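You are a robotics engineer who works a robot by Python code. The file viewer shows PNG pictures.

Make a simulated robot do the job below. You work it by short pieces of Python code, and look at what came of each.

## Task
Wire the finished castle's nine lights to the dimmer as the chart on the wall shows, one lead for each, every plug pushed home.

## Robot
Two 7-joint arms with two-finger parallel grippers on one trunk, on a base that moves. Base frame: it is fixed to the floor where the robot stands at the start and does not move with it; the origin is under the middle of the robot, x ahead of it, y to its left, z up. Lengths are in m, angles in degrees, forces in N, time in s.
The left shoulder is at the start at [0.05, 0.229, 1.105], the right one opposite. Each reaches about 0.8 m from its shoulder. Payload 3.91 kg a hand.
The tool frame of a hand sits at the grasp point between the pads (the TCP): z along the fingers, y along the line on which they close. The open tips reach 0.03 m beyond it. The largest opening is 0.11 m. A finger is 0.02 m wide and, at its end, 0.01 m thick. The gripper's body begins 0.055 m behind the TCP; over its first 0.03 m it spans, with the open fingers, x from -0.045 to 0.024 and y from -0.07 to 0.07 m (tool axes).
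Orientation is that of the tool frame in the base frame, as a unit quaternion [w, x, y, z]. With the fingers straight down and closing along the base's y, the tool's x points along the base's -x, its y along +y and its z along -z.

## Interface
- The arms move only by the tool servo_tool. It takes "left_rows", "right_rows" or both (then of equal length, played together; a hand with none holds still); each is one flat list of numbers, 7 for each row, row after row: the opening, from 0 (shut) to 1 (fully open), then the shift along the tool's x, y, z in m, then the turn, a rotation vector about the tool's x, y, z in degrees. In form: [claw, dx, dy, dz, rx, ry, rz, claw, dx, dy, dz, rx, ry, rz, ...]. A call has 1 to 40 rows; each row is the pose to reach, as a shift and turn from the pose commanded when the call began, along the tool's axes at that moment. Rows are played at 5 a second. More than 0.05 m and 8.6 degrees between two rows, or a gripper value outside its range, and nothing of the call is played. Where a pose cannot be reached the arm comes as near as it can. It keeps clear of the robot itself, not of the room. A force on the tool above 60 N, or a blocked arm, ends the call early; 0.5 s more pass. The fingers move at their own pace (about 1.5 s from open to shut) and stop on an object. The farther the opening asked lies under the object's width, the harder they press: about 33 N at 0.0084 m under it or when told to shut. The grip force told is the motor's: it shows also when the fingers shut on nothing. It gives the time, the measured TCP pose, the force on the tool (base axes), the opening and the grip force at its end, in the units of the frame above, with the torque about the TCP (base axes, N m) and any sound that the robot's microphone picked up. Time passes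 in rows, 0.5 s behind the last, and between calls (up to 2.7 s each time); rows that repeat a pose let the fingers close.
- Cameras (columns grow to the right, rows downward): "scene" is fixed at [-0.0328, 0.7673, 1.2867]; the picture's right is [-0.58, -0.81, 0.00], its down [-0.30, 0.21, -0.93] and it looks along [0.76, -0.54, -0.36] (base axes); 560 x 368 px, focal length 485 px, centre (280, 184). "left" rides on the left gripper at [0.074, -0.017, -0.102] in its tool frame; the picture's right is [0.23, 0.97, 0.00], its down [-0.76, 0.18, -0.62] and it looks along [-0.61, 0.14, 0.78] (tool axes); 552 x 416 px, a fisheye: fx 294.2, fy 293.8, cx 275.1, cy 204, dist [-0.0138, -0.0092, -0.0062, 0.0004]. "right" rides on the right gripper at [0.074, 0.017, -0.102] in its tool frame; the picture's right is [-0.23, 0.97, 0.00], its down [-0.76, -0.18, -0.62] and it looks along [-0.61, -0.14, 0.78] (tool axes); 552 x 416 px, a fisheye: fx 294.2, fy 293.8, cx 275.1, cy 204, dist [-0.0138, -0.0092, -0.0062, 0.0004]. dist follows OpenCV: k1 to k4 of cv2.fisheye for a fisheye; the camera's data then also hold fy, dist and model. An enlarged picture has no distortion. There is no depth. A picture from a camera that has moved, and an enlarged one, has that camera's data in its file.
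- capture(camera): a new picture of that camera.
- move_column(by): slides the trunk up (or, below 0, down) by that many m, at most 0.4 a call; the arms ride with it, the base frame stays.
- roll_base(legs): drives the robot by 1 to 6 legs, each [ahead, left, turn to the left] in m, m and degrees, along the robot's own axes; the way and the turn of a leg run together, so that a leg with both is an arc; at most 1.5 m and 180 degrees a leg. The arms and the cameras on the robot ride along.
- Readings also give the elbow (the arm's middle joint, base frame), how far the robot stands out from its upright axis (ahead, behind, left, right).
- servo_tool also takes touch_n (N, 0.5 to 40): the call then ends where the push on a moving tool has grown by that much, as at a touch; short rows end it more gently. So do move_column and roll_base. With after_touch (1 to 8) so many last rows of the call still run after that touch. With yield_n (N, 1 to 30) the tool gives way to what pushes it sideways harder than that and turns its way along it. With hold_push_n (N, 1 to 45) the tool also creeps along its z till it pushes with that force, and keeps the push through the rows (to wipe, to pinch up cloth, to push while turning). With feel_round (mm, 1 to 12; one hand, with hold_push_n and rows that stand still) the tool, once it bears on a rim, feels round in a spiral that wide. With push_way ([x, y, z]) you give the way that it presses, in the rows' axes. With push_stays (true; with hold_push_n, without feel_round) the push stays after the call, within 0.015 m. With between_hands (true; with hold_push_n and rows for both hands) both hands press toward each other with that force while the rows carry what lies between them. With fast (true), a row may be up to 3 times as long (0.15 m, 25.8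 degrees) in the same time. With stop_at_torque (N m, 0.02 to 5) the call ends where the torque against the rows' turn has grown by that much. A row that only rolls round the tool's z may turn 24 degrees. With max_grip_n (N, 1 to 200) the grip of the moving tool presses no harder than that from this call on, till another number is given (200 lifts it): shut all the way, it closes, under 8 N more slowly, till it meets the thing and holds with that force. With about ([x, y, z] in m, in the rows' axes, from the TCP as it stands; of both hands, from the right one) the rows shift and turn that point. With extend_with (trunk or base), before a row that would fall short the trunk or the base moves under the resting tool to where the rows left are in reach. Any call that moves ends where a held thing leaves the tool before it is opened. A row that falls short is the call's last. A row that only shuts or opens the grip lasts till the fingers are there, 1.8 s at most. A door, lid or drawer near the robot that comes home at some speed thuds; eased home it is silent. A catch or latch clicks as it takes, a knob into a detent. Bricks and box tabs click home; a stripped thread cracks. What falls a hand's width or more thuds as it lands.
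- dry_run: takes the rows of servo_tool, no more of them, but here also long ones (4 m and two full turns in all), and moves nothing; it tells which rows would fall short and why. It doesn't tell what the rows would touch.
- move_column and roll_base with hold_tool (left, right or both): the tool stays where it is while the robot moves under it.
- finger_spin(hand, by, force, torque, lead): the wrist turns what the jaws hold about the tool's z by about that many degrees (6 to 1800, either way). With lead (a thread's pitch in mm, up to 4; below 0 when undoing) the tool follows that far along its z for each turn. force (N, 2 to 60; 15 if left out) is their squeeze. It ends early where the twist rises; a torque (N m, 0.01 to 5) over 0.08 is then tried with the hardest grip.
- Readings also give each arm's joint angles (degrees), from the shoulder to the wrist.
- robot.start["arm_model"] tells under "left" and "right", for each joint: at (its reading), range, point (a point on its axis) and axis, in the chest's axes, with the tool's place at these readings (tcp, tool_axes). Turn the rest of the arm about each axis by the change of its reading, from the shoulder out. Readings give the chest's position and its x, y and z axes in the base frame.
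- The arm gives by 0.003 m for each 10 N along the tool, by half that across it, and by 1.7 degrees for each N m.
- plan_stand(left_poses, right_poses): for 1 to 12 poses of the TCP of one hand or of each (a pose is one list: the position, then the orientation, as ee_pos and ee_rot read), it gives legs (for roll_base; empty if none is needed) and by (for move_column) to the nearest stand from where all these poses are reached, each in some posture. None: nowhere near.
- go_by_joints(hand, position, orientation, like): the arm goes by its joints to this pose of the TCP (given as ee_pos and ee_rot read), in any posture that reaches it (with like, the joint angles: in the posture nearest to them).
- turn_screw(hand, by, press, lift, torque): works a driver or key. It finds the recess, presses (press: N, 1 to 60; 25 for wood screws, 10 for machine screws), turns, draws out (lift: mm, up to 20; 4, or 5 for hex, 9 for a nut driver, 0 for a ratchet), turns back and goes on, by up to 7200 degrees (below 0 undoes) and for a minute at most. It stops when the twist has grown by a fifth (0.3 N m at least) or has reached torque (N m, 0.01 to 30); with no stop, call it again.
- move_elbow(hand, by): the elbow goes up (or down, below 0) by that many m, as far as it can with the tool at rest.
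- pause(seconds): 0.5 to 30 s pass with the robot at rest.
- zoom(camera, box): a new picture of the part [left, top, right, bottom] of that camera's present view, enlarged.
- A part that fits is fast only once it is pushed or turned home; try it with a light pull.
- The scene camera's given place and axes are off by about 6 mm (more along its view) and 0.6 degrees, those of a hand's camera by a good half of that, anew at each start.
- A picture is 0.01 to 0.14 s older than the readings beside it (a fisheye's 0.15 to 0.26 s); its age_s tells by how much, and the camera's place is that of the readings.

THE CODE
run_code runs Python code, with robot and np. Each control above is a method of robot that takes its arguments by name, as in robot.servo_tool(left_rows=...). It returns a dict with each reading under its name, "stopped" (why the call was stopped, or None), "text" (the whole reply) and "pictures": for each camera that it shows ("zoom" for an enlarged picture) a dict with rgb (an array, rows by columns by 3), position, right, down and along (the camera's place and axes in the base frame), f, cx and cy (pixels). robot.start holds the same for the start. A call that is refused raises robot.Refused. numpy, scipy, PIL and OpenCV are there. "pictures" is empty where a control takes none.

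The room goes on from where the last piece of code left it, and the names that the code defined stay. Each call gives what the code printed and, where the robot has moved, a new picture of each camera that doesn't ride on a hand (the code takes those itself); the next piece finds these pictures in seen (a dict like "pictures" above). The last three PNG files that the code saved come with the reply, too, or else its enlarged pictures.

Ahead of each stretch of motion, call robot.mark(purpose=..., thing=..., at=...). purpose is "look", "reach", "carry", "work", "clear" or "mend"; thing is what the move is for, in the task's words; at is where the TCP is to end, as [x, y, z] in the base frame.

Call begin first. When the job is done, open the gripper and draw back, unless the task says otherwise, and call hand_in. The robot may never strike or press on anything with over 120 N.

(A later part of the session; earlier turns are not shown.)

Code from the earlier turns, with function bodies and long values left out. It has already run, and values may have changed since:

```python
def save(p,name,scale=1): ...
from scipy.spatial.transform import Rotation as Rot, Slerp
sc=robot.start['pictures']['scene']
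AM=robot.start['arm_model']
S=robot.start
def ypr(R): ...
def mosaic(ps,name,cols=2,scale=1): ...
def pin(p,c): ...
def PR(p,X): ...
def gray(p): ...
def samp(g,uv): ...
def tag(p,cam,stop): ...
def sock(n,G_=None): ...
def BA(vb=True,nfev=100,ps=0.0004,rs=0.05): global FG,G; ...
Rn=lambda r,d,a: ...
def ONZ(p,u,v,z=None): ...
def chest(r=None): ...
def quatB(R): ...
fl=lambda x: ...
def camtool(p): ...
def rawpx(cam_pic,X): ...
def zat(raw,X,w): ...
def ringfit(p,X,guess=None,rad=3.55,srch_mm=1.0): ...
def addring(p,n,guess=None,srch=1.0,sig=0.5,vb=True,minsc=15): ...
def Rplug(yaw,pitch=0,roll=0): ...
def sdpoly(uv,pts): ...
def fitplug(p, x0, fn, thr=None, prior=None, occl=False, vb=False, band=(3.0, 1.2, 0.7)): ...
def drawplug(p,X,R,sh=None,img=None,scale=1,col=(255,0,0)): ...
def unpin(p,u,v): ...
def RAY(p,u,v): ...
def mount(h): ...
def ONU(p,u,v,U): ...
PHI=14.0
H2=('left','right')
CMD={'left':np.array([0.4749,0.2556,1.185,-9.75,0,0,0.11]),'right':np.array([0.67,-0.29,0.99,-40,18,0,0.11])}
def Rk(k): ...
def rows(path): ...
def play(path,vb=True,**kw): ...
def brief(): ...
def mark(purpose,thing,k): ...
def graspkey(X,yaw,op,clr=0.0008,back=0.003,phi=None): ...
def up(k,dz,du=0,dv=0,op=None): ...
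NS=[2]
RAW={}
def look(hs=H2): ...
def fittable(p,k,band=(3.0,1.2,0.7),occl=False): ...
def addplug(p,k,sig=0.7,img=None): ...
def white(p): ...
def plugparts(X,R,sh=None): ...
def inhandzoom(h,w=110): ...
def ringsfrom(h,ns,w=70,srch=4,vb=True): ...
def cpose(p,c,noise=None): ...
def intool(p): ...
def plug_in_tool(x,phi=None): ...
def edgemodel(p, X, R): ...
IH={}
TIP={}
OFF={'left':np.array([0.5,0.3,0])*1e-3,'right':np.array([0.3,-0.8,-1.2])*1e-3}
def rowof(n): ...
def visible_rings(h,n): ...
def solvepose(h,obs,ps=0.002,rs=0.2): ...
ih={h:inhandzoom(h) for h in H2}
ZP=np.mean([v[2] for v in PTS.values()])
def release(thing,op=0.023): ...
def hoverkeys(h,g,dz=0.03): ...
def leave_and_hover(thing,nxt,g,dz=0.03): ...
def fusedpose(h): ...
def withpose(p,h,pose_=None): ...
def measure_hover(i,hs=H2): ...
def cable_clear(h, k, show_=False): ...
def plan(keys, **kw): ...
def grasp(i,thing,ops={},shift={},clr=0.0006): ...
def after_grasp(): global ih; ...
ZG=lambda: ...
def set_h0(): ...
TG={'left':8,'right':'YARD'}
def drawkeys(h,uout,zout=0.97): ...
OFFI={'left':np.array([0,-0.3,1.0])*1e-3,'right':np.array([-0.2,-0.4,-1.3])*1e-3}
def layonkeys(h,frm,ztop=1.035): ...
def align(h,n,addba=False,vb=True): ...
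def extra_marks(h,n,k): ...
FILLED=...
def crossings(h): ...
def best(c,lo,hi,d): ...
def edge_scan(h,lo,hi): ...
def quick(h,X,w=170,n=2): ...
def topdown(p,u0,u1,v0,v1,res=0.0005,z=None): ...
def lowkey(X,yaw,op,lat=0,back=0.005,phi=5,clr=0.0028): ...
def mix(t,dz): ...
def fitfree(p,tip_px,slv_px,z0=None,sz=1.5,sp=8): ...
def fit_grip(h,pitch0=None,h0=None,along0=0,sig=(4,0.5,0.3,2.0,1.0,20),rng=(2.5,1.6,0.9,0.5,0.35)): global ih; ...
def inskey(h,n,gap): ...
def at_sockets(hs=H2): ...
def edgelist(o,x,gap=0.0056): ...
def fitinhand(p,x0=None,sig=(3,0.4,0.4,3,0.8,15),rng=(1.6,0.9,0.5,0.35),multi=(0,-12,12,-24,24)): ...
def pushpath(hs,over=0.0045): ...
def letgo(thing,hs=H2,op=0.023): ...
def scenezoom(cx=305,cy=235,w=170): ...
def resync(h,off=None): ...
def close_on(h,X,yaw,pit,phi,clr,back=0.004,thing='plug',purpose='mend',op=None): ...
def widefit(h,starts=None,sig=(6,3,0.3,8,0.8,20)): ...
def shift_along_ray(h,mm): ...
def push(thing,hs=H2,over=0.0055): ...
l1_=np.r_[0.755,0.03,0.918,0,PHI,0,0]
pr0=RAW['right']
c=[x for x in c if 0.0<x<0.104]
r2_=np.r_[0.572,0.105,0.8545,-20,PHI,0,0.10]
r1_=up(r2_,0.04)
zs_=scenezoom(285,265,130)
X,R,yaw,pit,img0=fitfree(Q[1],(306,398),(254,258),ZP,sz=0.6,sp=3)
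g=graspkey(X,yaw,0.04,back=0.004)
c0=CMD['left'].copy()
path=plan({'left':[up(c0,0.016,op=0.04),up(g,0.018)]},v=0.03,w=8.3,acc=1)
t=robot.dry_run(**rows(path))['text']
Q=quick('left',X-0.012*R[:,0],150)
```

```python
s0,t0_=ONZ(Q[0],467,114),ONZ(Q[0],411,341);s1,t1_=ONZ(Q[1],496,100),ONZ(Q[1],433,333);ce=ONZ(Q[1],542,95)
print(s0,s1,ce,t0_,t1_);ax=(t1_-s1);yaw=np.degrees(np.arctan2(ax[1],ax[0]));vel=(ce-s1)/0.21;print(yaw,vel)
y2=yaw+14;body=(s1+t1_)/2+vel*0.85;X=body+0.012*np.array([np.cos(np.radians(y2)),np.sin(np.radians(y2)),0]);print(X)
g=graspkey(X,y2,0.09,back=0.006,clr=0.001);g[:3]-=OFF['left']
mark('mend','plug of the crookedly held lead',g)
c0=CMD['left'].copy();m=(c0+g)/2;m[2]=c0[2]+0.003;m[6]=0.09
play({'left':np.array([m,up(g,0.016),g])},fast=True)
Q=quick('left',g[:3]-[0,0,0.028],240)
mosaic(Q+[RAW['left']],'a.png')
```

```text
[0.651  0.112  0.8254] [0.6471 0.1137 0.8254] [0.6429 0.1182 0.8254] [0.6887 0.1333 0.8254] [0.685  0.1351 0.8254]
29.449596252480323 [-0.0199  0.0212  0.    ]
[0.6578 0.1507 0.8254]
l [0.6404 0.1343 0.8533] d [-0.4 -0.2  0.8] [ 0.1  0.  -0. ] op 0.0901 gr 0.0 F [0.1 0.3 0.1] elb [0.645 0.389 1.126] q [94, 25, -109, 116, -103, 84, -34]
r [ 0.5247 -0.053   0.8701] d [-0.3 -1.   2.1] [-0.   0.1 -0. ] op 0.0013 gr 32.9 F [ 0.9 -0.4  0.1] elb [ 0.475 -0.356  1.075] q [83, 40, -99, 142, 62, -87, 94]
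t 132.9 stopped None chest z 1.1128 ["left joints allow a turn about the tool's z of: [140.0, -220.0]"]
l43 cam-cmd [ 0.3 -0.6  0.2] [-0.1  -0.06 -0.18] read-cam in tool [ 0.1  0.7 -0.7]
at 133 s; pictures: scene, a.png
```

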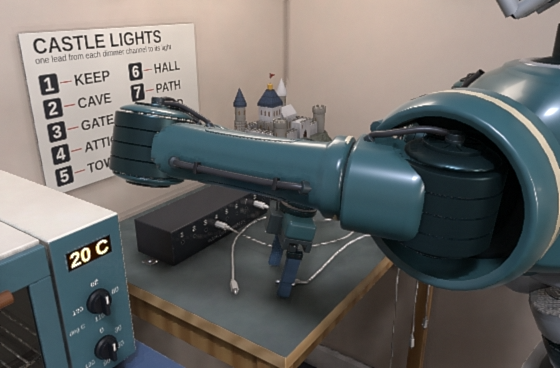

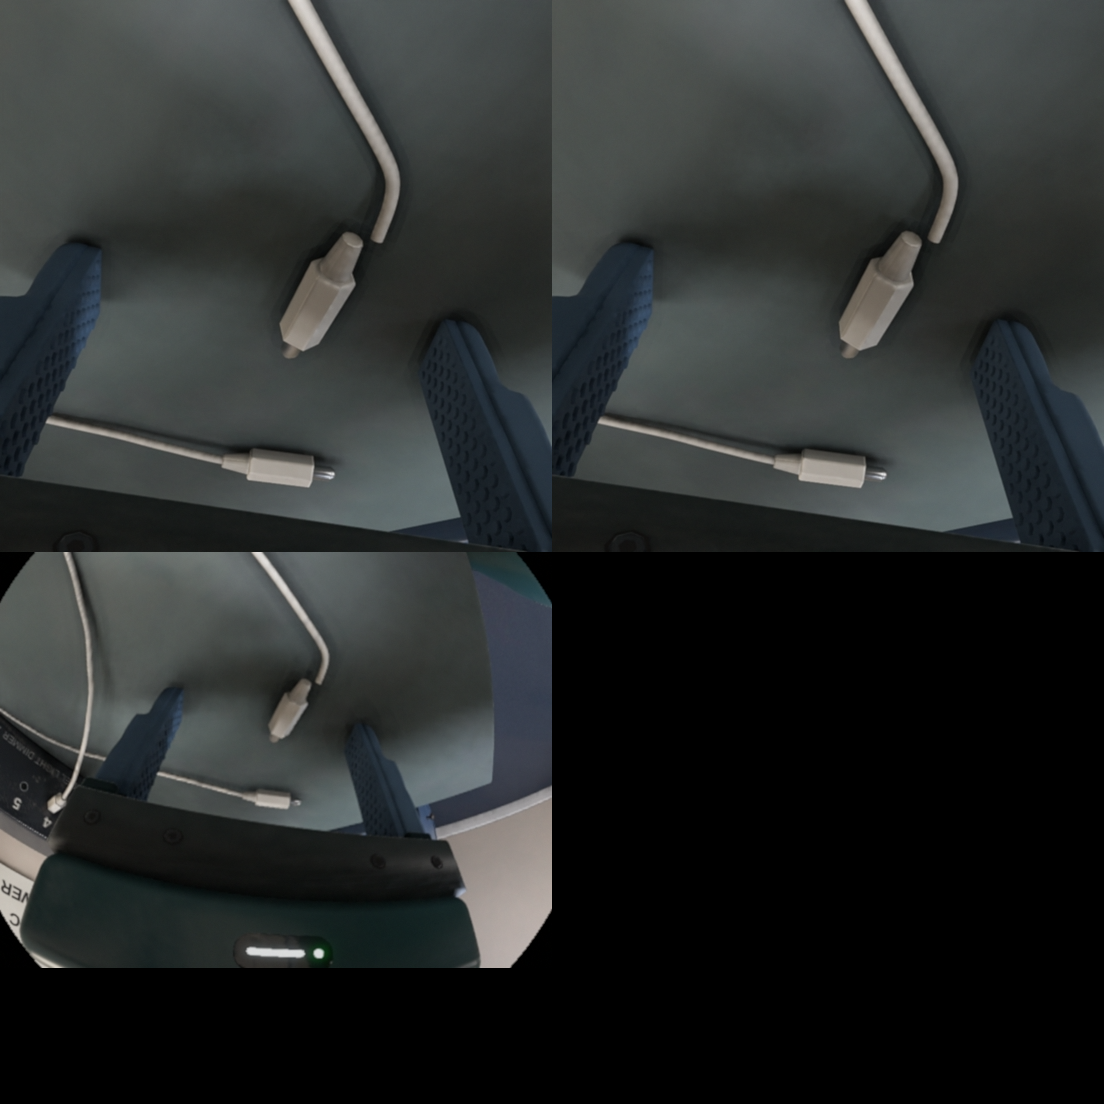

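```python
def twoframes(Q,a0,b0,a1,b1,ce=None):
    t0_,s0=ONZ(Q[0],*a0),ONZ(Q[0],*b0);t1_,s1=ONZ(Q[1],*a1),ONZ(Q[1],*b1)
    ax=t1_-s1;yaw=np.degrees(np.arctan2(ax[1],ax[0]));C=(t1_+s1)/2;vel=((t1_+s1)-(t0_+s0))/2/0.08
    if ce is not None: print('vel frames',vel,'cable',(ONZ(Q[1],*ce)-s1)/0.21);vel=(vel+(ONZ(Q[1],*ce)-s1)/0.21)/2
    print('centre',C,'yaw',yaw,'len',np.linalg.norm(ax));return C,yaw,vel
C,yaw,vel=twoframes(Q,(289,355),(352,240),(295,355),(359,239),(383,240))
dirv=lambda y:np.array([np.cos(np.radians(y)),np.sin(np.radians(y)),0])
X=C+vel*0.8+0.0125*dirv(yaw+3);X[2]=ZP
img=close_on('left',X,yaw+3,0,14,0.0006,back=0.005,thing='plug of the crookedly held lead',op=0.045)
img=widefit('left')
uv=PR(sc,fusedpose('left')[0]+fusedpose('left')[1]@TIP['left'])[0];zs2=scenezoom(uv[0],uv[1],94)
mosaic([img,RAW['left']],'a.png');save(zs2,'b.png',2)
```

```text
vel frames [-0.0187  0.0091  0.    ] cable [-0.0215  0.0147  0.    ]
centre [0.6306 0.1404 0.8254] yaw 37.344917508632925 len 0.04381048026197723
l [0.607  0.1431 0.8523] d [-0.5 -1.1 -0.6] [-0.1 -0.1 -0.1] op 0.011 gr 32.5 F [ 0.4 -0.1  0.3] elb [0.641 0.394 1.128] q [93, 26, -110, 124, -106, 85, -30]
r [ 0.5249 -0.0529  0.8695] d [-0.1 -0.9  1.5] [-0.   0.1 -0. ] op 0.0013 gr 33.3 F [ 0.1 -0.4  0.3] elb [ 0.475 -0.356  1.075] q [82, 40, -99, 141, 61, -87, 94]
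t 134.5 stopped None chest z 1.1181 ["left joints allow a turn about the tool's z of: [140.0, -210.0]"]
l44 cam-cmd [ 0.9 -0.1 -0.4] [-0.04  0.01 -0.16] read-cam in tool [ 1.7  0.1 -0.2]
left inhand [-5.6  0.4 -0.1 -0.2  0.  18.2]
fit [np.float64(0.7096382024841849)]
0.87 [-5.1 -0.4  0.   1.   0.  25.3] [-16.6   0.   31.9]
0.86 [-5.1 -0.4  0.   1.1 -0.  25.2] [-16.7   0.   31.9]
0.65 [ -5.5   2.5  -0.2   8.9  -0.6 -22.2] [-17.4  -0.4  26. ]
0.64 [ -5.1   2.2  -0.   10.6  -0.3 -32. ] [-17.8  -0.1  25.7]
at 137 s; pictures: scene, a.png, b.png
```

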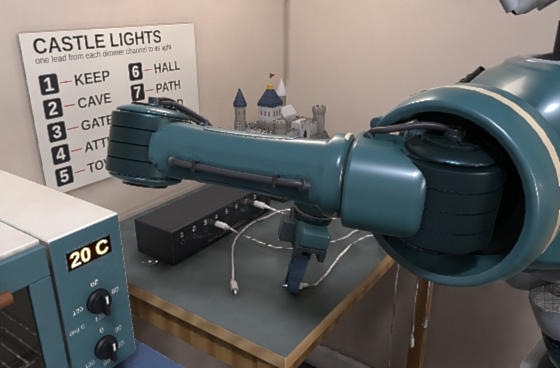

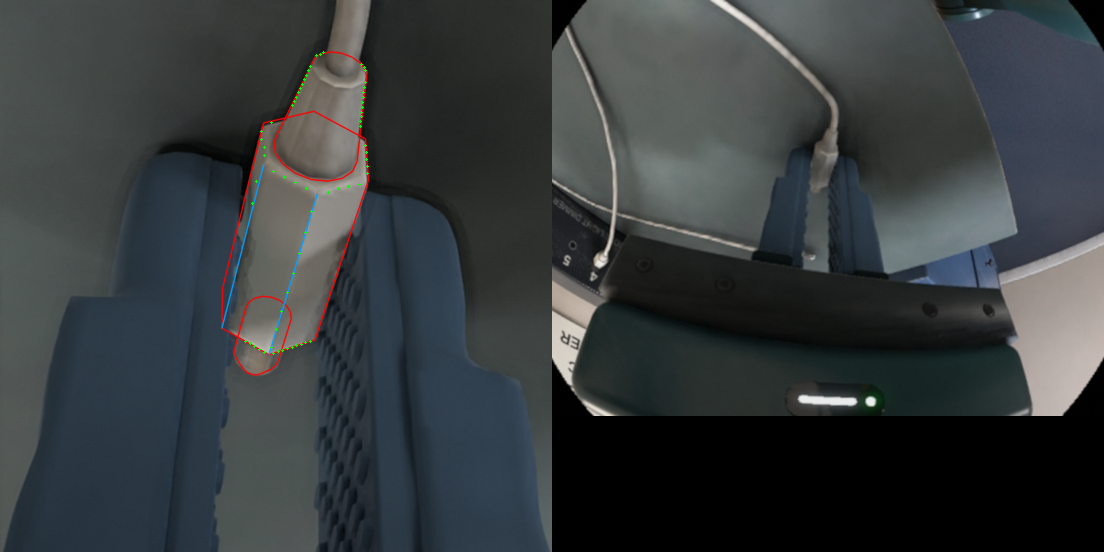

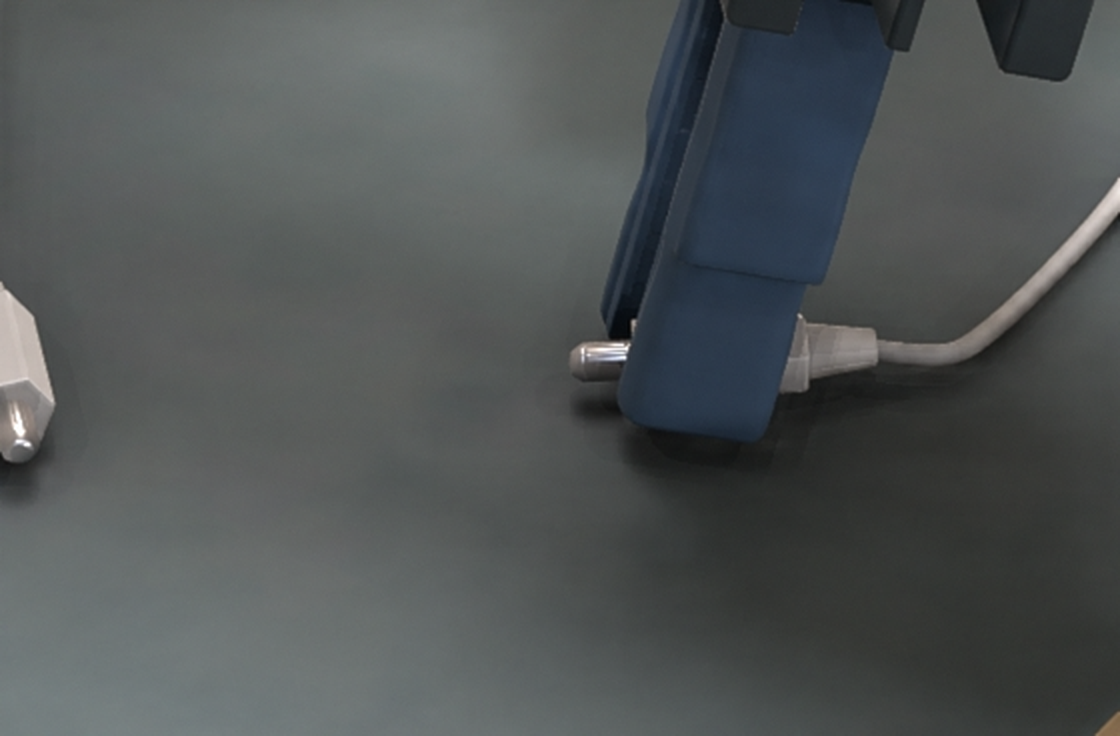

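```python
h='left';TG[h]=6;OFFI['left']=np.array([0,-0.3,0.3])*1e-3;pre=inskey(h,6,0.007);c0=CMD[h].copy();cr_=CMD['right'].copy()
mark('carry','lead for channel 6 and HALL',pre)
kl=[np.r_[0.62,0.135,0.895,34,pre[4],0,0],np.r_[0.70,0.08,0.915,16,pre[4],0,0],np.r_[pre[:3]+[-0.025,0.004,0.018],2,pre[4],0,0],pre]
kr=[up(cr_,0,op=0),np.r_[0.525,-0.03,0.865,0,PHI,0,0],np.r_[0.525,-0.035,0.90,0,PHI,0,0.04],np.r_[0.53,-0.08,0.93,0,PHI,0,0.04]]
path=plan({'left':kl,'right':kr},v=0.035)
t=robot.dry_run(**rows(path))['text'];print(t)
if t.startswith('every'):
    play(path);look(('right',));at_sockets(('left',));save(RAW['right'],'b.png',2)
```

```text
every row is in reach
l [0.7953 0.0297 0.8858] d [ 0.1 -0.6 -0.5] [ 0.3 -0.1 -0.2] op 0.011 gr 32.8 F [-0.5  0.2 -0.1] elb [0.65  0.308 1.125] q [92, 10, -102, 75, -98, 76, -104]
r [ 0.5311 -0.079   0.9316] d [1.1 1.  1.6] [ 0.1 -0.   0.4] op 0.04 gr 0.1 F [-0.4 -0.7  0.4] elb [ 0.444 -0.379  1.11 ] q [88, 48, -89, 144, 75, -90, 86]
t 140.2 stopped None chest z 1.1181 ["left joints allow a turn about the tool's z of: [60.0, -280.0]", "right joints allow a turn about the tool's z of: [90.0, -260.0]"]
r45 cam-cmd [2.3 0.1 0.4] [ 0.07 -0.05  0.28] read-cam in tool [ 0.9  0.9 -1.5]
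l46 cam-cmd [-0.6 -0.7  1.9] [ 0.25 -0.13 -0.18] read-cam in tool [-0.1  0.1  2.5]
left 6 marks 5 maxres 0.6 tip-socket mm [-7.64 -0.78 -0.76] axis yaw/pitch [0.3 0.1] inhand [ -5.1  -0.4   0.    1.2   0.1 -34.7] OFF [-0.6 -1.2 -0.5] vs readings [-0.3 -0.5 -0.1]
at 141 s; pictures: scene, a.png, b.png
```

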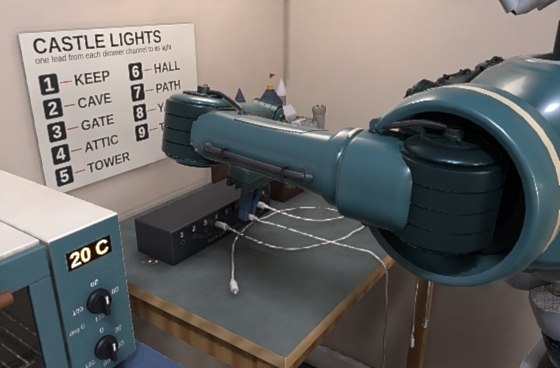

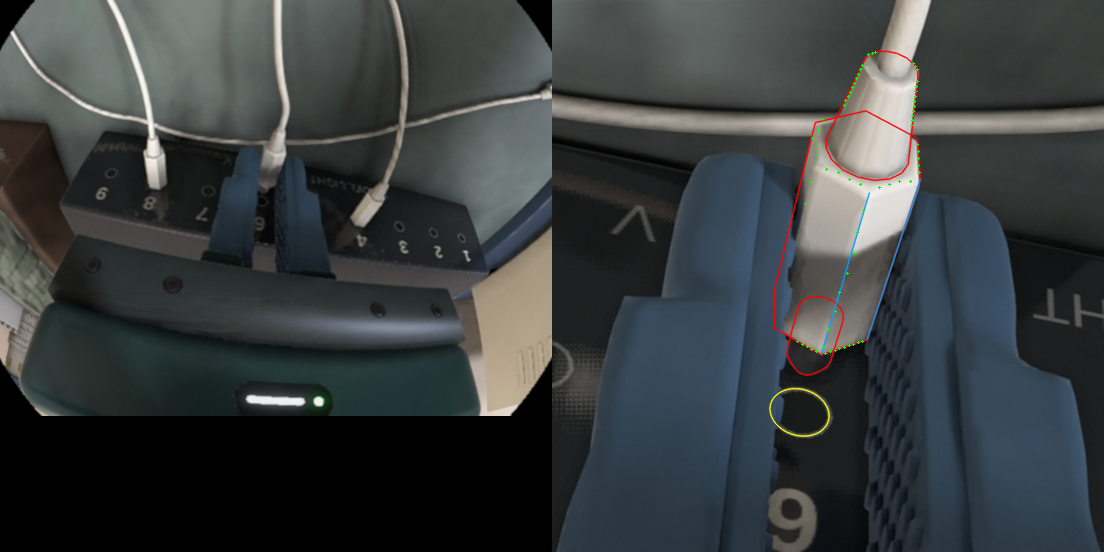

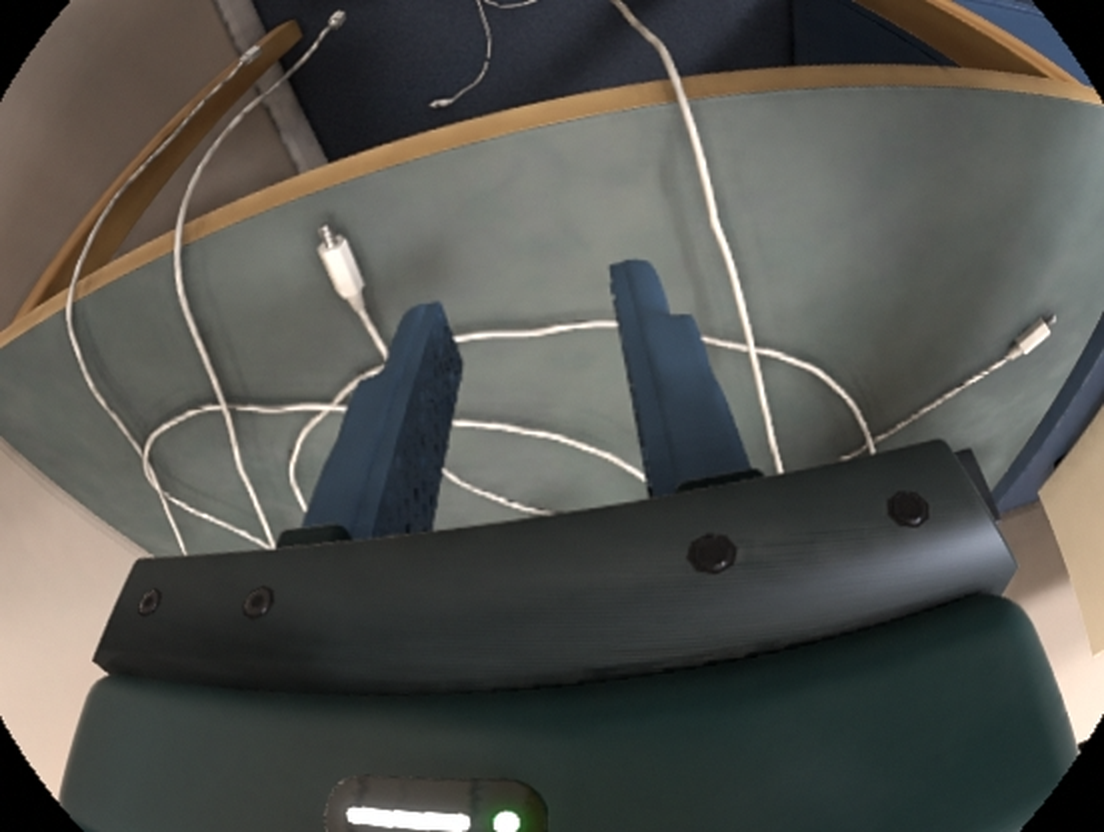

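```python
p=robot.capture(camera='scene')['pictures']['scene'];save(p,'s.png',2)
at_sockets(('left',))
pr=robot.capture(camera='right')['pictures']['right'];save(pr,'r.png',2)
brief()
```

```text
l47 cam-cmd [-0.7 -0.6  2.1] [ 0.28 -0.14 -0.17] read-cam in tool [-0.1  0.   2.7]
left 6 marks 5 maxres 0.3 tip-socket mm [-7.69 -0.64 -0.63] axis yaw/pitch [0.2 0.1] inhand [-5.1 -0.4  0.   1.2  0.  24.8] OFF [-0.6 -1.  -0.3] vs readings [-0.3 -0.4 -0.1]
l [0.7953 0.0297 0.8858] d [ 0.1 -0.6 -0.5] [ 0.3 -0.1 -0.2] op 0.011 gr 32.8 F [-0.5  0.2 -0.1] elb [0.65  0.308 1.125] q [92, 10, -102, 75, -98, 76, -104]
r [ 0.5311 -0.079   0.9316] d [1.1 1.  1.6] [ 0.1 -0.   0.4] op 0.04 gr 0.1 F [-0.4 -0.7  0.4] elb [ 0.444 -0.379  1.11 ] q [88, 48, -89, 144, 75, -90, 86]
t 140.2 stopped None chest z 1.1181 ["left joints allow a turn about the tool's z of: [60.0, -280.0]", "right joints allow a turn about the tool's z of: [90.0, -260.0]"]
at 146 s; pictures: s.png, a.png, r.png
```

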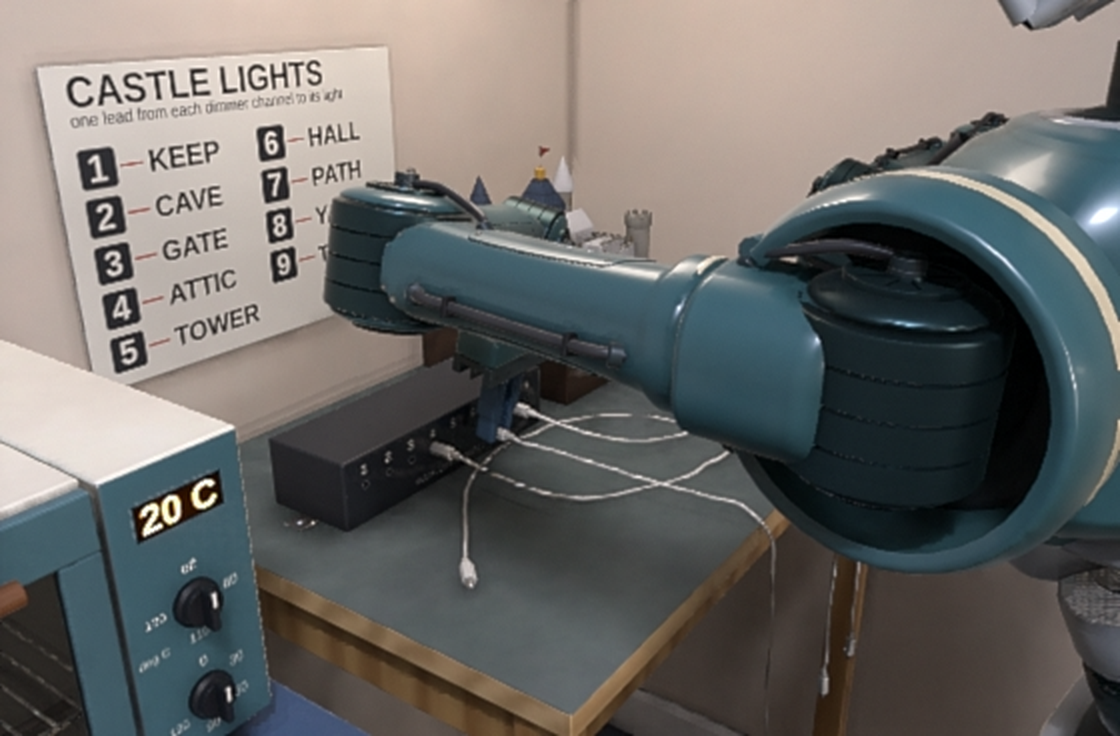

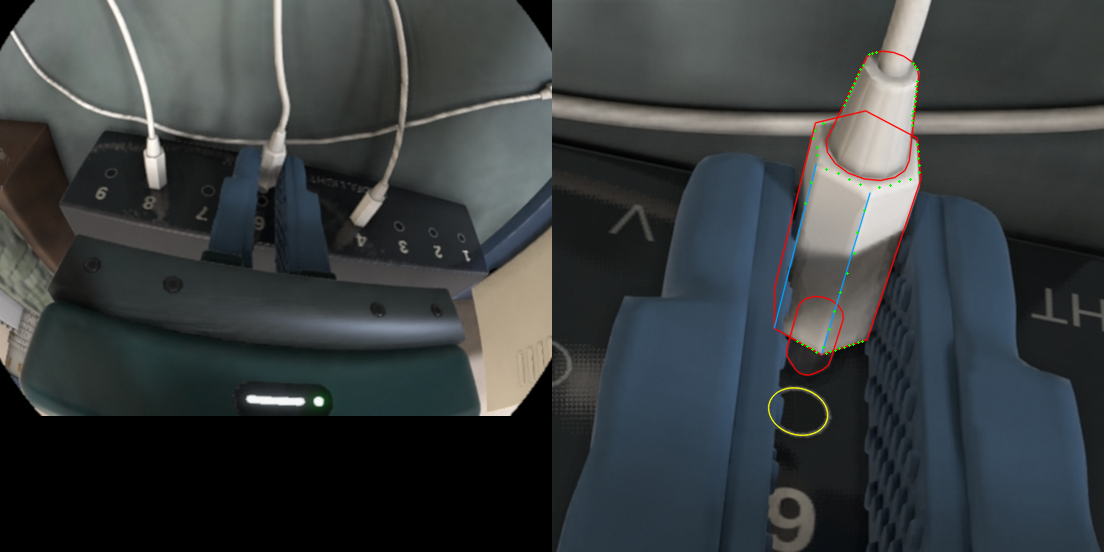

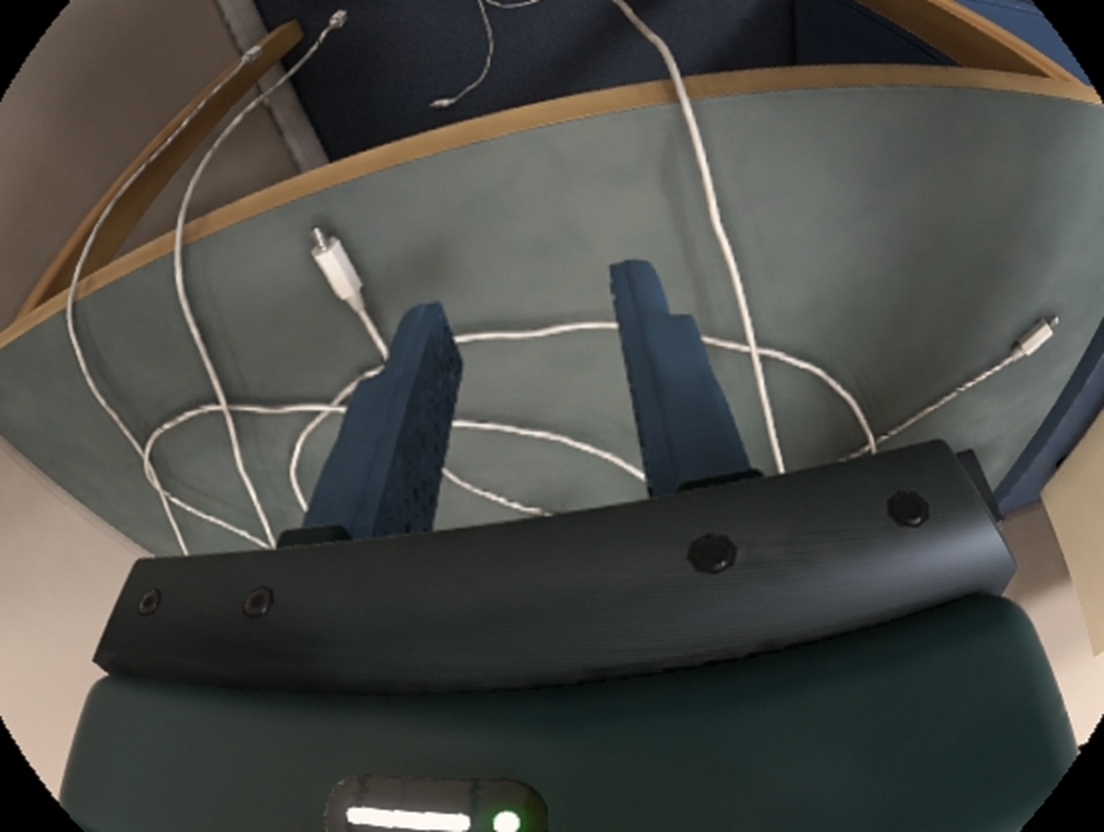

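```python
h='left'
pp=pushpath((h,),over=0.001)
A=pp[h][[0,1,2,3,5,6]]
mark('work','lead for channel 6',A[-1])
r=play({h:A},touch_n=25)
look((h,));ih[h]=inhandzoom(h);a=align(h,6);d=a[0];print('depth',(d[0]+1.15*d[2])*1e3)
mosaic([RAW[h]['rgb'],a[2]],'a.png')
```

```text
l [0.8096 0.0304 0.8871] d [-3.3 -0.5  0.2] [ 0.2 -0.9 -0.1] op 0.0109 gr 33.3 F [-9.   1.2 -0.9] elb [0.65  0.302 1.122] q [92, 9, -102, 70, -96, 76, -108]
r [ 0.5295 -0.0806  0.9315] d [-0.5 -0.6  1.5] [-0.1 -0.2  0.3] op 0.04 gr 0.0 F [-0.4 -0.9  0.7] elb [ 0.444 -0.379  1.11 ] q [88, 48, -89, 144, 75, -90, 86]
t 147.4 stopped None chest z 1.1172 ["left joints allow a turn about the tool's z of: [60.0, -280.0]"]
l48 cam-cmd [-3.4 -0.9  0.4] [ 0.26 -0.83  0.14] read-cam in tool [-0.1  0.4  0.2]
left 6 marks 5 maxres 0.6 tip-socket mm [ 6.21  0.07 -0.58] axis yaw/pitch [ 0.1 -0.8] inhand [ -5.1  -0.4   0.1   0.8  -0.1 -34.8] OFF [-4.2 -1.  -0.6] vs readings [-0.8 -0.3  0.2]
depth 5.533755160860581
at 148 s; pictures: scene, a.png
```

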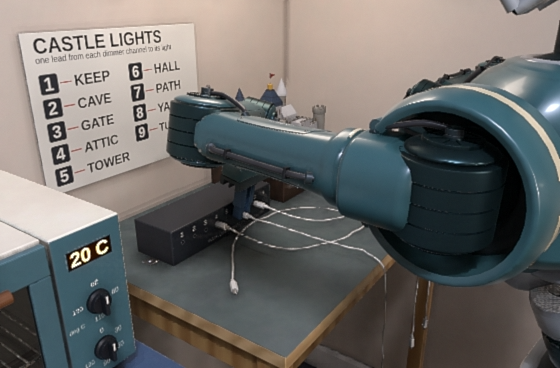

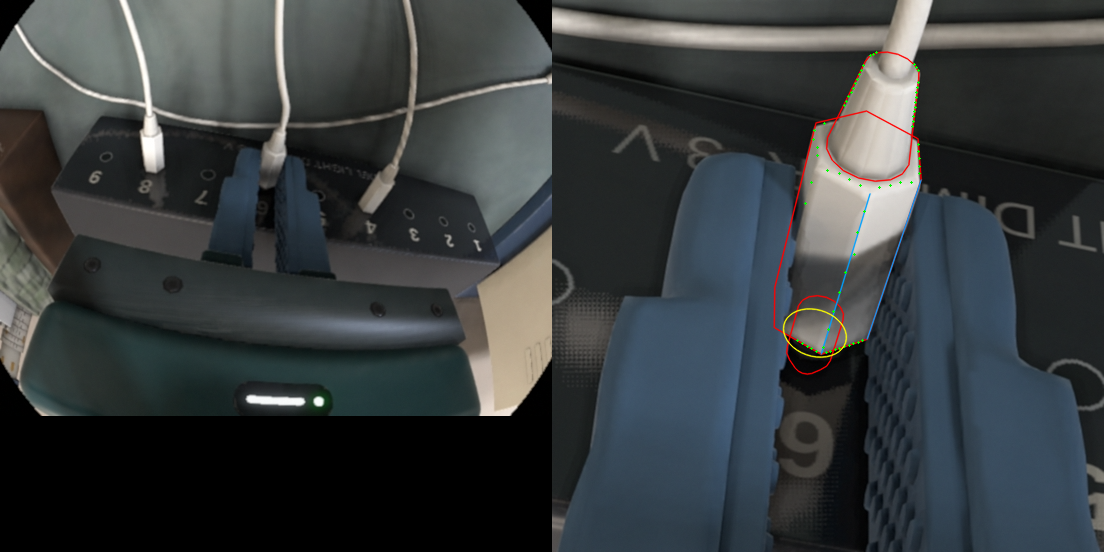

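```python
k=CMD[h].copy()
k1=up(k,0,du=-0.0032);k2=up(k1,0,op=0.018);k3=up(k2,0,du=-0.006);k4=up(k3,0,op=0)
A=np.array([k1,k2,k3,k3,k4,up(k4,0,du=0.003),up(k4,0,du=0.006),up(k4,0,du=0.009),up(k4,0,du=0.009)])
mark('work','lead for channel 6',A[-1])
r=play({h:A},touch_n=25)
print(r['text'][-400:])
look((h,));ih[h]=inhandzoom(h);IH[h][0]+=6;a=align(h,6);d=a[0];print('depth',(d[0]+1.15*d[2])*1e3)
mosaic([RAW[h]['rgb'],a[2]],'a.png')
```

```text
l [0.8084 0.0301 0.8877] d [-4.4 -0.7  0.8] [-0.1 -0.8  0.2] op 0.0109 gr 32.7 F [-9.5  1.7 -0.5] elb [0.647 0.3   1.124] q [92, 9, -102, 70, -96, 76, -108]
r [ 0.5295 -0.0806  0.9315] d [-0.5 -0.6  1.5] [-0.1 -0.2  0.3] op 0.04 gr 0.1 F [0.4 0.1 0.9] elb [ 0.446 -0.379  1.108] q [88, 48, -89, 144, 75, -90, 86]
t 150.8 stopped None chest z 1.1172 ["left joints allow a turn about the tool's z of: [60.0, -280.0]", 'heard: snap']
43.5, 75.2, -89.7, 86.3]
right_elbow: [0.5491, -0.2037, 1.1083]
left joints allow a turn about the tool's z of: [60.0, -280.0]
trunk travel left (down, up): [-0.338, 0.165]
robot x, y, heading: [0.1992, 0.1836, 10.5]
stands out: [0.597, 0.295, 0.327, 0.503]
chest position: [0.1968, 0.1847, 1.1172]
chest axes: [[0.9839, 0.1788, 0.001], [-0.1788, 0.9839, -0.0001], [-0.001, -0.0001, 1.0]]
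heard: snap
l49 cam-cmd [-3.8 -0.6  0.7] [-0.01 -0.87  0.15] read-cam in tool [ 0.5 -0.2 -0.2]
left 6 marks 5 maxres 0.5 tip-socket mm [ 9.4  -0.07 -0.22] axis yaw/pitch [-0.  -1.8] inhand [-1.7 -0.5 -0.1 -0.3 -0.  24.6] OFF [-4.2 -1.   0.4] vs readings [-0.2 -0.3  0.7]
depth 9.147016496160472
at 151 s; pictures: scene, a.png
```

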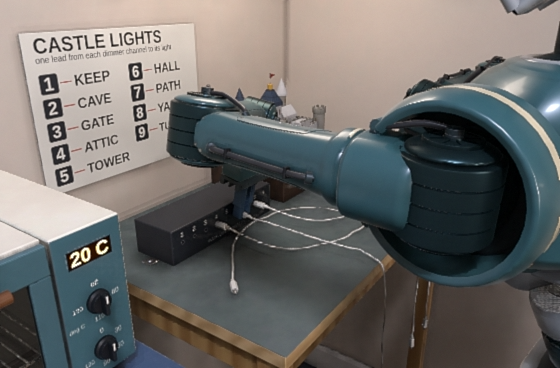

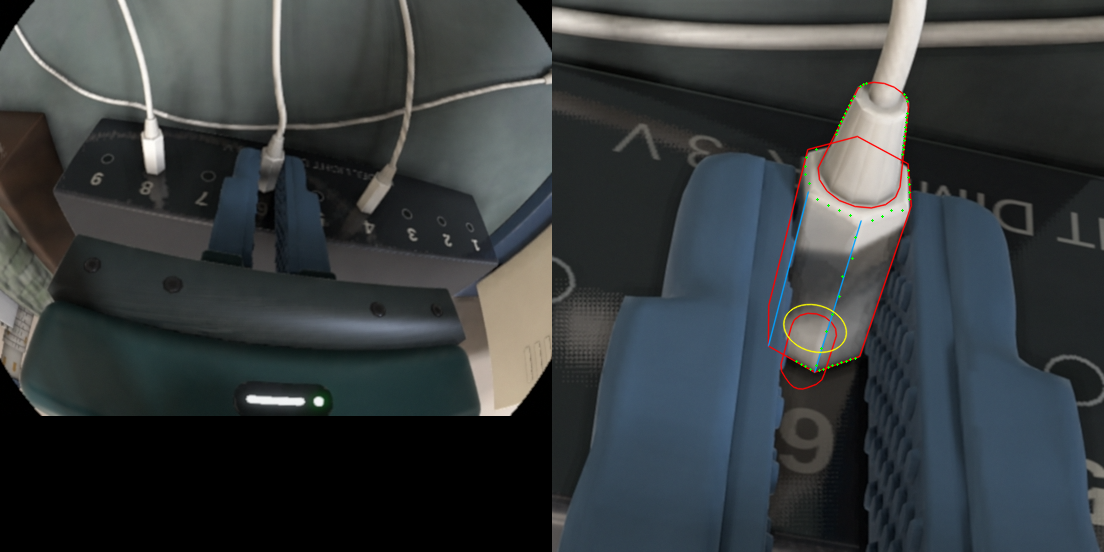

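```python
k=up(CMD[h],0,du=0.0016)
mark('work','lead for channel 6',k)
r=play({h:np.array([k])},touch_n=25)
look((h,));ih[h]=inhandzoom(h);a=align(h,6);d=a[0];print('depth',(d[0]+1.15*d[2])*1e3)
look(('right',));withpose(RAW['right'],'right');withpose(RAW['left'],'left')
mosaic([topdown(RAW['right'],0.5,0.85,-0.35,0.3,res=0.0007),topdown(RAW['left'],0.5,0.85,-0.35,0.3,res=0.0007)],'a.png',cols=1)
```

```text
l [0.8084 0.0301 0.8877] d [-6.  -0.7  0.8] [-0.  -0.9  0.3] op 0.0109 gr 32.6 F [-13.5   4.3   2.2] elb [0.647 0.297 1.124] q [92, 9, -102, 70, -96, 76, -108]
r [ 0.5291 -0.0803  0.9317] d [-0.9 -0.3  1.7] [-0.1 -0.2  0.3] op 0.04 gr 0.1 F [ 0.  -0.2  0.2] elb [ 0.446 -0.379  1.108] q [88, 48, -89, 144, 75, -90, 86]
t 151.9 stopped None chest z 1.1172 ["left joints allow a turn about the tool's z of: [60.0, -280.0]"]
l50 cam-cmd [-5.  -0.6  2.1] [-0.03 -0.98  0.27] read-cam in tool [ 1.3 -0.1  1.1]
left 6 marks 5 maxres 0.6 tip-socket mm [ 9.29 -0.05 -0.28] axis yaw/pitch [ 0.1 -2.2] inhand [-1.8 -0.4 -0.1 -0.7  0.1 24.9] OFF [-5.8 -1.1  0.4] vs readings [-0.3 -0.4  0. ]
depth 8.974861187637106
r51 cam-cmd [ 0.5 -0.2  0.6] [ 0.07 -0.11  0.22] read-cam in tool [ 1.  -0.1 -1.4]
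at 153 s; pictures: scene, a.png
```

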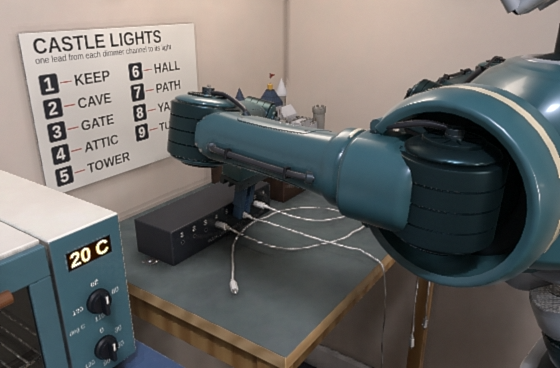

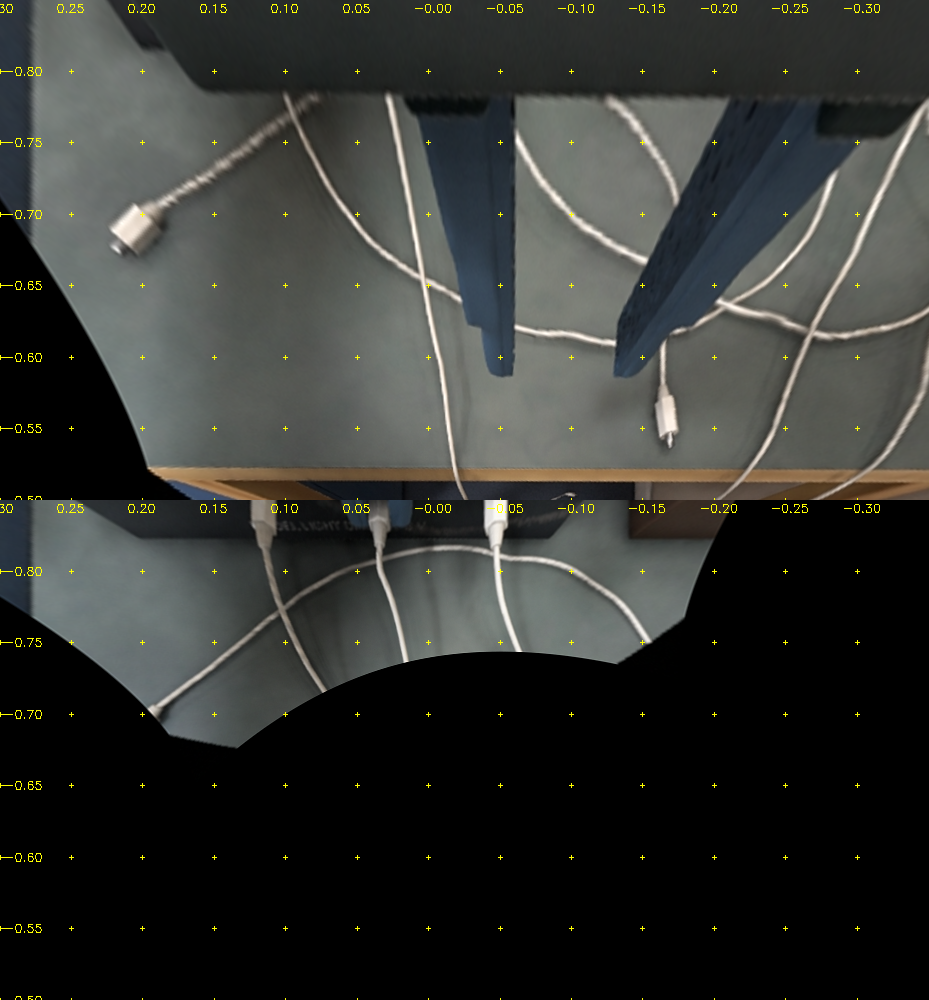

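```python
FILLED.add(6)
look(('right',));withpose(RAW['right'],'right')
qa=withpose(zat(RAW['right'],np.array([0.56,-0.166,ZP]),90),'right')
qb=withpose(zat(RAW['right'],np.array([0.685,0.205,ZP]),70),'right')
qs=scenezoom(234,285,70)
mosaic([qa,qb,qs,RAW['right']],'a.png')
```

```text
r52 cam-cmd [ 0.5 -0.2  0.6] [ 0.07 -0.11  0.22] read-cam in tool [ 1.  -0.1 -1.4]
at 156 s; pictures: a.png
```

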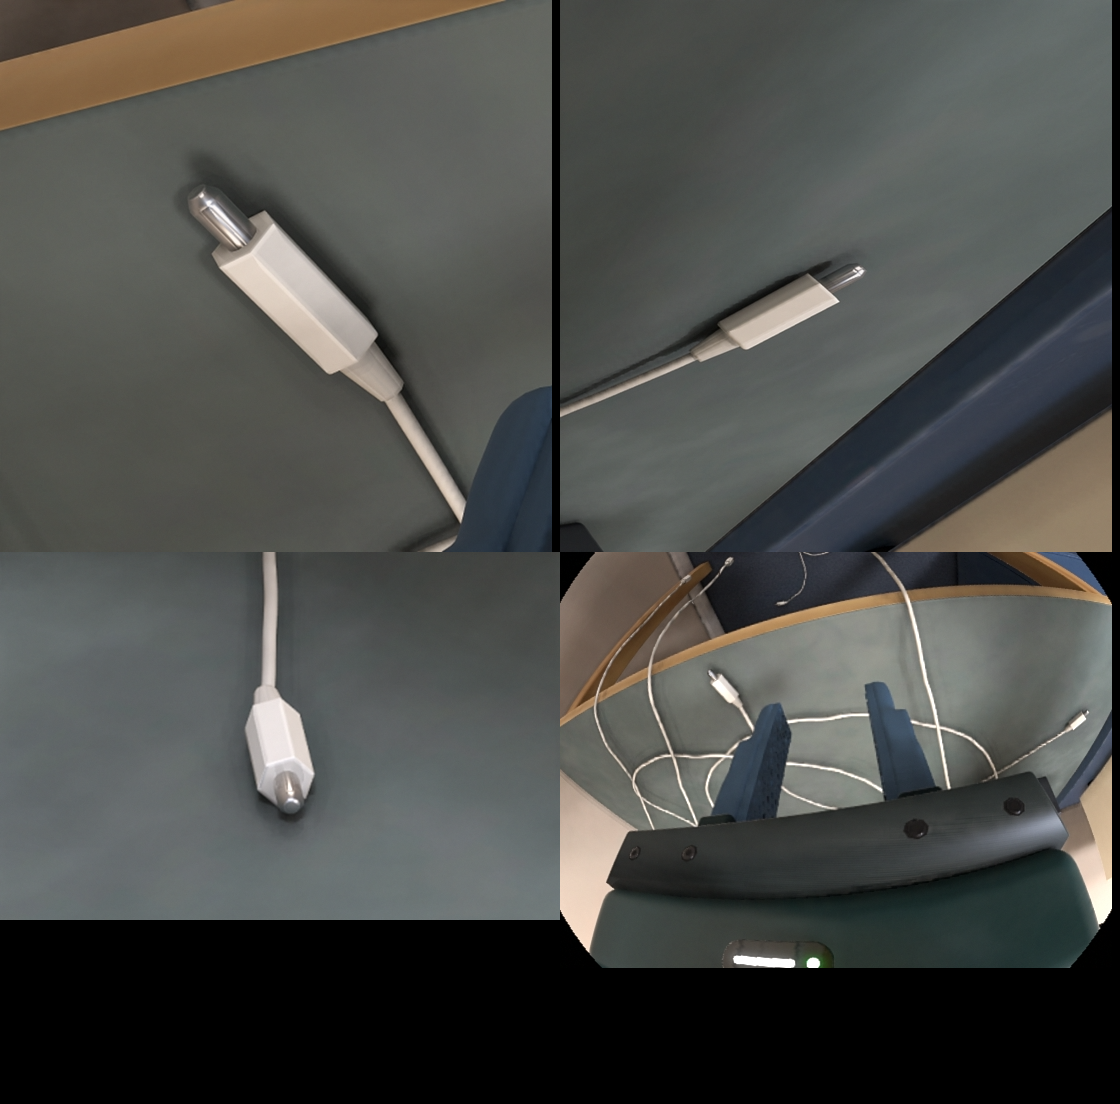

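```python
XR,RR,yR,pR,imR=fitfree(qa,(198,190),(393,395))
XL,RL,yL,pL,imL=fitfree(qb,(863-560,269),(693-560,355))
print(ONZ(qs,293,804-552),ONZ(qs,266,690-552))
a,b=ONZ(qs,293,804-552),ONZ(qs,266,690-552);print(np.degrees(np.arctan2(*(a-b)[1::-1])))
mosaic([imR,imL],'a.png')
```

```text
shoulder [ 0.5462 -0.1679  0.8275] yaw -173.0 pitch 6.5 roll 2 dz 0.8 err 0.24
shoulder [0.6875 0.2206 0.8218] yaw 141.1 pitch 2.3 roll 24 dz -4.1 err 0.3
[0.6746 0.2188 0.8254] [0.7067 0.1889 0.8254]
137.01476650296678
at 156 s; pictures: a.png
```

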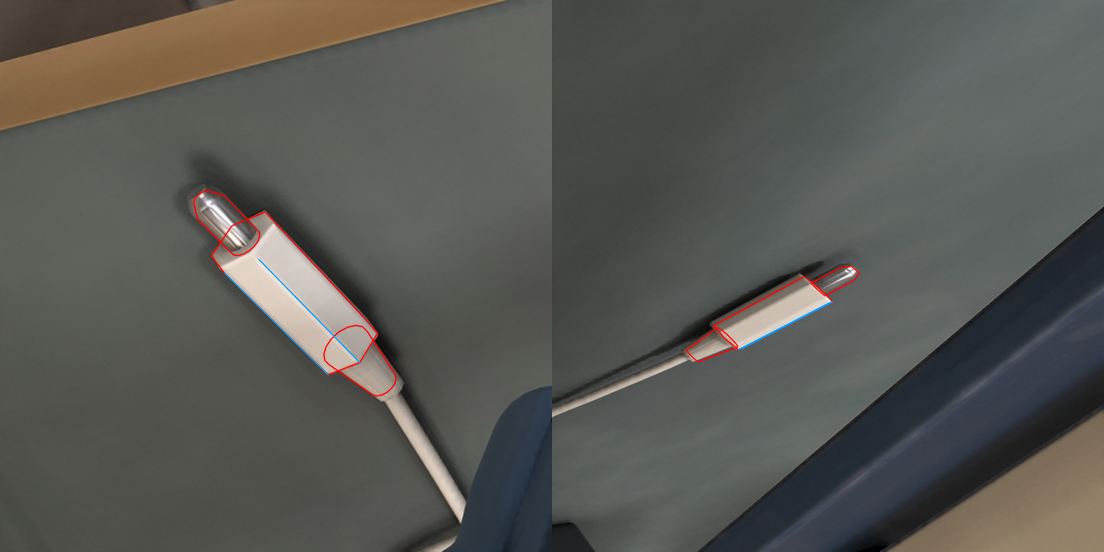

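```python
gL=graspkey([0.681,0.2127,ZP],138,0.045);gR=graspkey(XR,187,0.045)
c=up(CMD['left'],0,du=-0.005,op=0.023)
sv={h:CMD[h].copy() for h in H2}
CMD['left']=c.copy()
kL=[up(c,0.028,du=-0.008),np.r_[0.745,0.11,0.935,60,PHI,0,0.045],up(gL,0.028)]
cr=CMD['right']
kR=[np.r_[0.538,-0.10,0.93,30,PHI,0,0.04],np.r_[0.555,-0.14,0.92,110,PHI,0,0.045],up(gR,0.028)]
path=plan({'left':kL,'right':kR},w=8.2)
CMD.update(sv)
path['left']=np.vstack([up(sv['left'],0,du=-0.005),c,path['left']]);path['right']=np.vstack([cr,cr,path['right']])
print(len(path['left']))
print(robot.dry_run(**rows(path))['text'])
```

```text
28
right hand would fall short: row 26, 27, 28 (row 26: joint 6, 7 at its end (1 is at the shoulder); short by 0.002 m and 68.0 degrees; another posture of the arm reaches the last pose; with extend_with the robot looks for a place from which the rows are in reach)
at 159 s; pictures: scene
```

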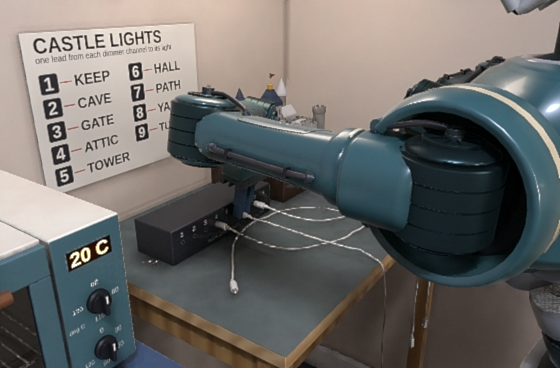

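```python
print(AM['right']['range'],AM['left']['range'])
def mk(phiR,yawR=187):
    gR=graspkey(XR,yawR,0.045,phi=phiR)
    CMD['left']=c.copy()
    kR=[np.r_[0.538,-0.10,0.93,30,10,0,0.04],np.r_[0.555,-0.14,0.92,110,phiR,0,0.045],up(gR,0.028)]
    path=plan({'left':kL,'right':kR},w=8.2)
    CMD.update({h:sv[h].copy() for h in H2})
    path['left']=np.vstack([up(sv['left'],0,du=-0.005),c,path['left']]);path['right']=np.vstack([cr,cr,path['right']])
    return path,gR
for ph in (10,7,4):
    path,gR=mk(ph)
    p2={'left':np.vstack([path['left'],gL]),'right':np.vstack([path['right'],gR])}
    print(ph,robot.dry_run(**rows(p2))['text'])
```

```text
[[-66.0, 170.0], [-23.0, 147.0], [-147.0, 147.0], [2.0, 144.0], [-164.0, 164.0], [-115.0, 115.0], [-172.0, 172.0]] [[-66.0, 170.0], [-23.0, 147.0], [-147.0, 147.0], [2.0, 144.0], [-164.0, 164.0], [-115.0, 115.0], [-172.0, 172.0]]
10 right hand would fall short: row 26, 27, 28, 29 (row 26: joint 6, 7 at its end (1 is at the shoulder); short by 0.001 m and 68.0 degrees; another posture of the arm reaches the last pose; with extend_with the robot looks for a place from which the rows are in reach)
7 right hand would fall short: row 26, 27, 28, 29 (row 26: joint 6, 7 at its end (1 is at the shoulder); short by 0.001 m and 66.0 degrees; another posture of the arm reaches the last pose; with extend_with the robot looks for a place from which the rows are in reach)
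4 right hand would fall short: row 27, 28, 29 (row 27: joint 6, 7 at its end (1 is at the shoulder); short by 0.001 m and 59.0 degrees; another posture of the arm reaches the last pose; with extend_with the robot looks for a place from which the rows are in reach)
at 162 s; pictures: scene
```

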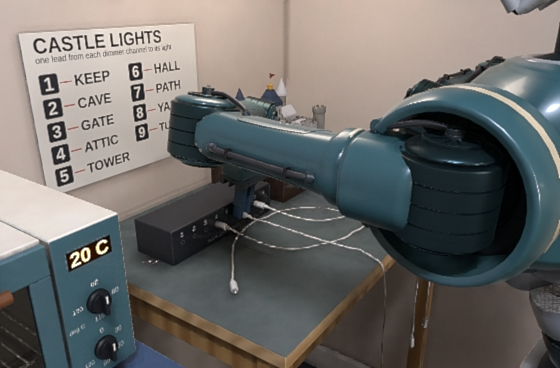

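```python
def rows(path):
    kw={}
    for h,A in path.items():
        R0=Rk(CMD[h]);r=[];prev=np.zeros(3)
        for k in A:
            rv=Rot.from_matrix(R0.T@Rk(k)).as_rotvec(degrees=True);n=np.linalg.norm(rv)
            if n>90:
                alt=rv*(n-360)/n
                if np.linalg.norm(alt-prev)<np.linalg.norm(rv-prev): rv=alt
            prev=rv
            r+=[float(np.clip(k[6]/0.11,0,1)),*fl(R0.T@(k[:3]-CMD[h][:3])),*fl(rv)]
        kw[h+'_rows']=r
    return kw
path,gR=mk(14)
p2={'left':np.vstack([path['left'],gL]),'right':np.vstack([path['right'],gR])}
print(robot.dry_run(**rows(p2))['text'])
```

```text
every row is in reach
at 164 s; pictures: scene
```

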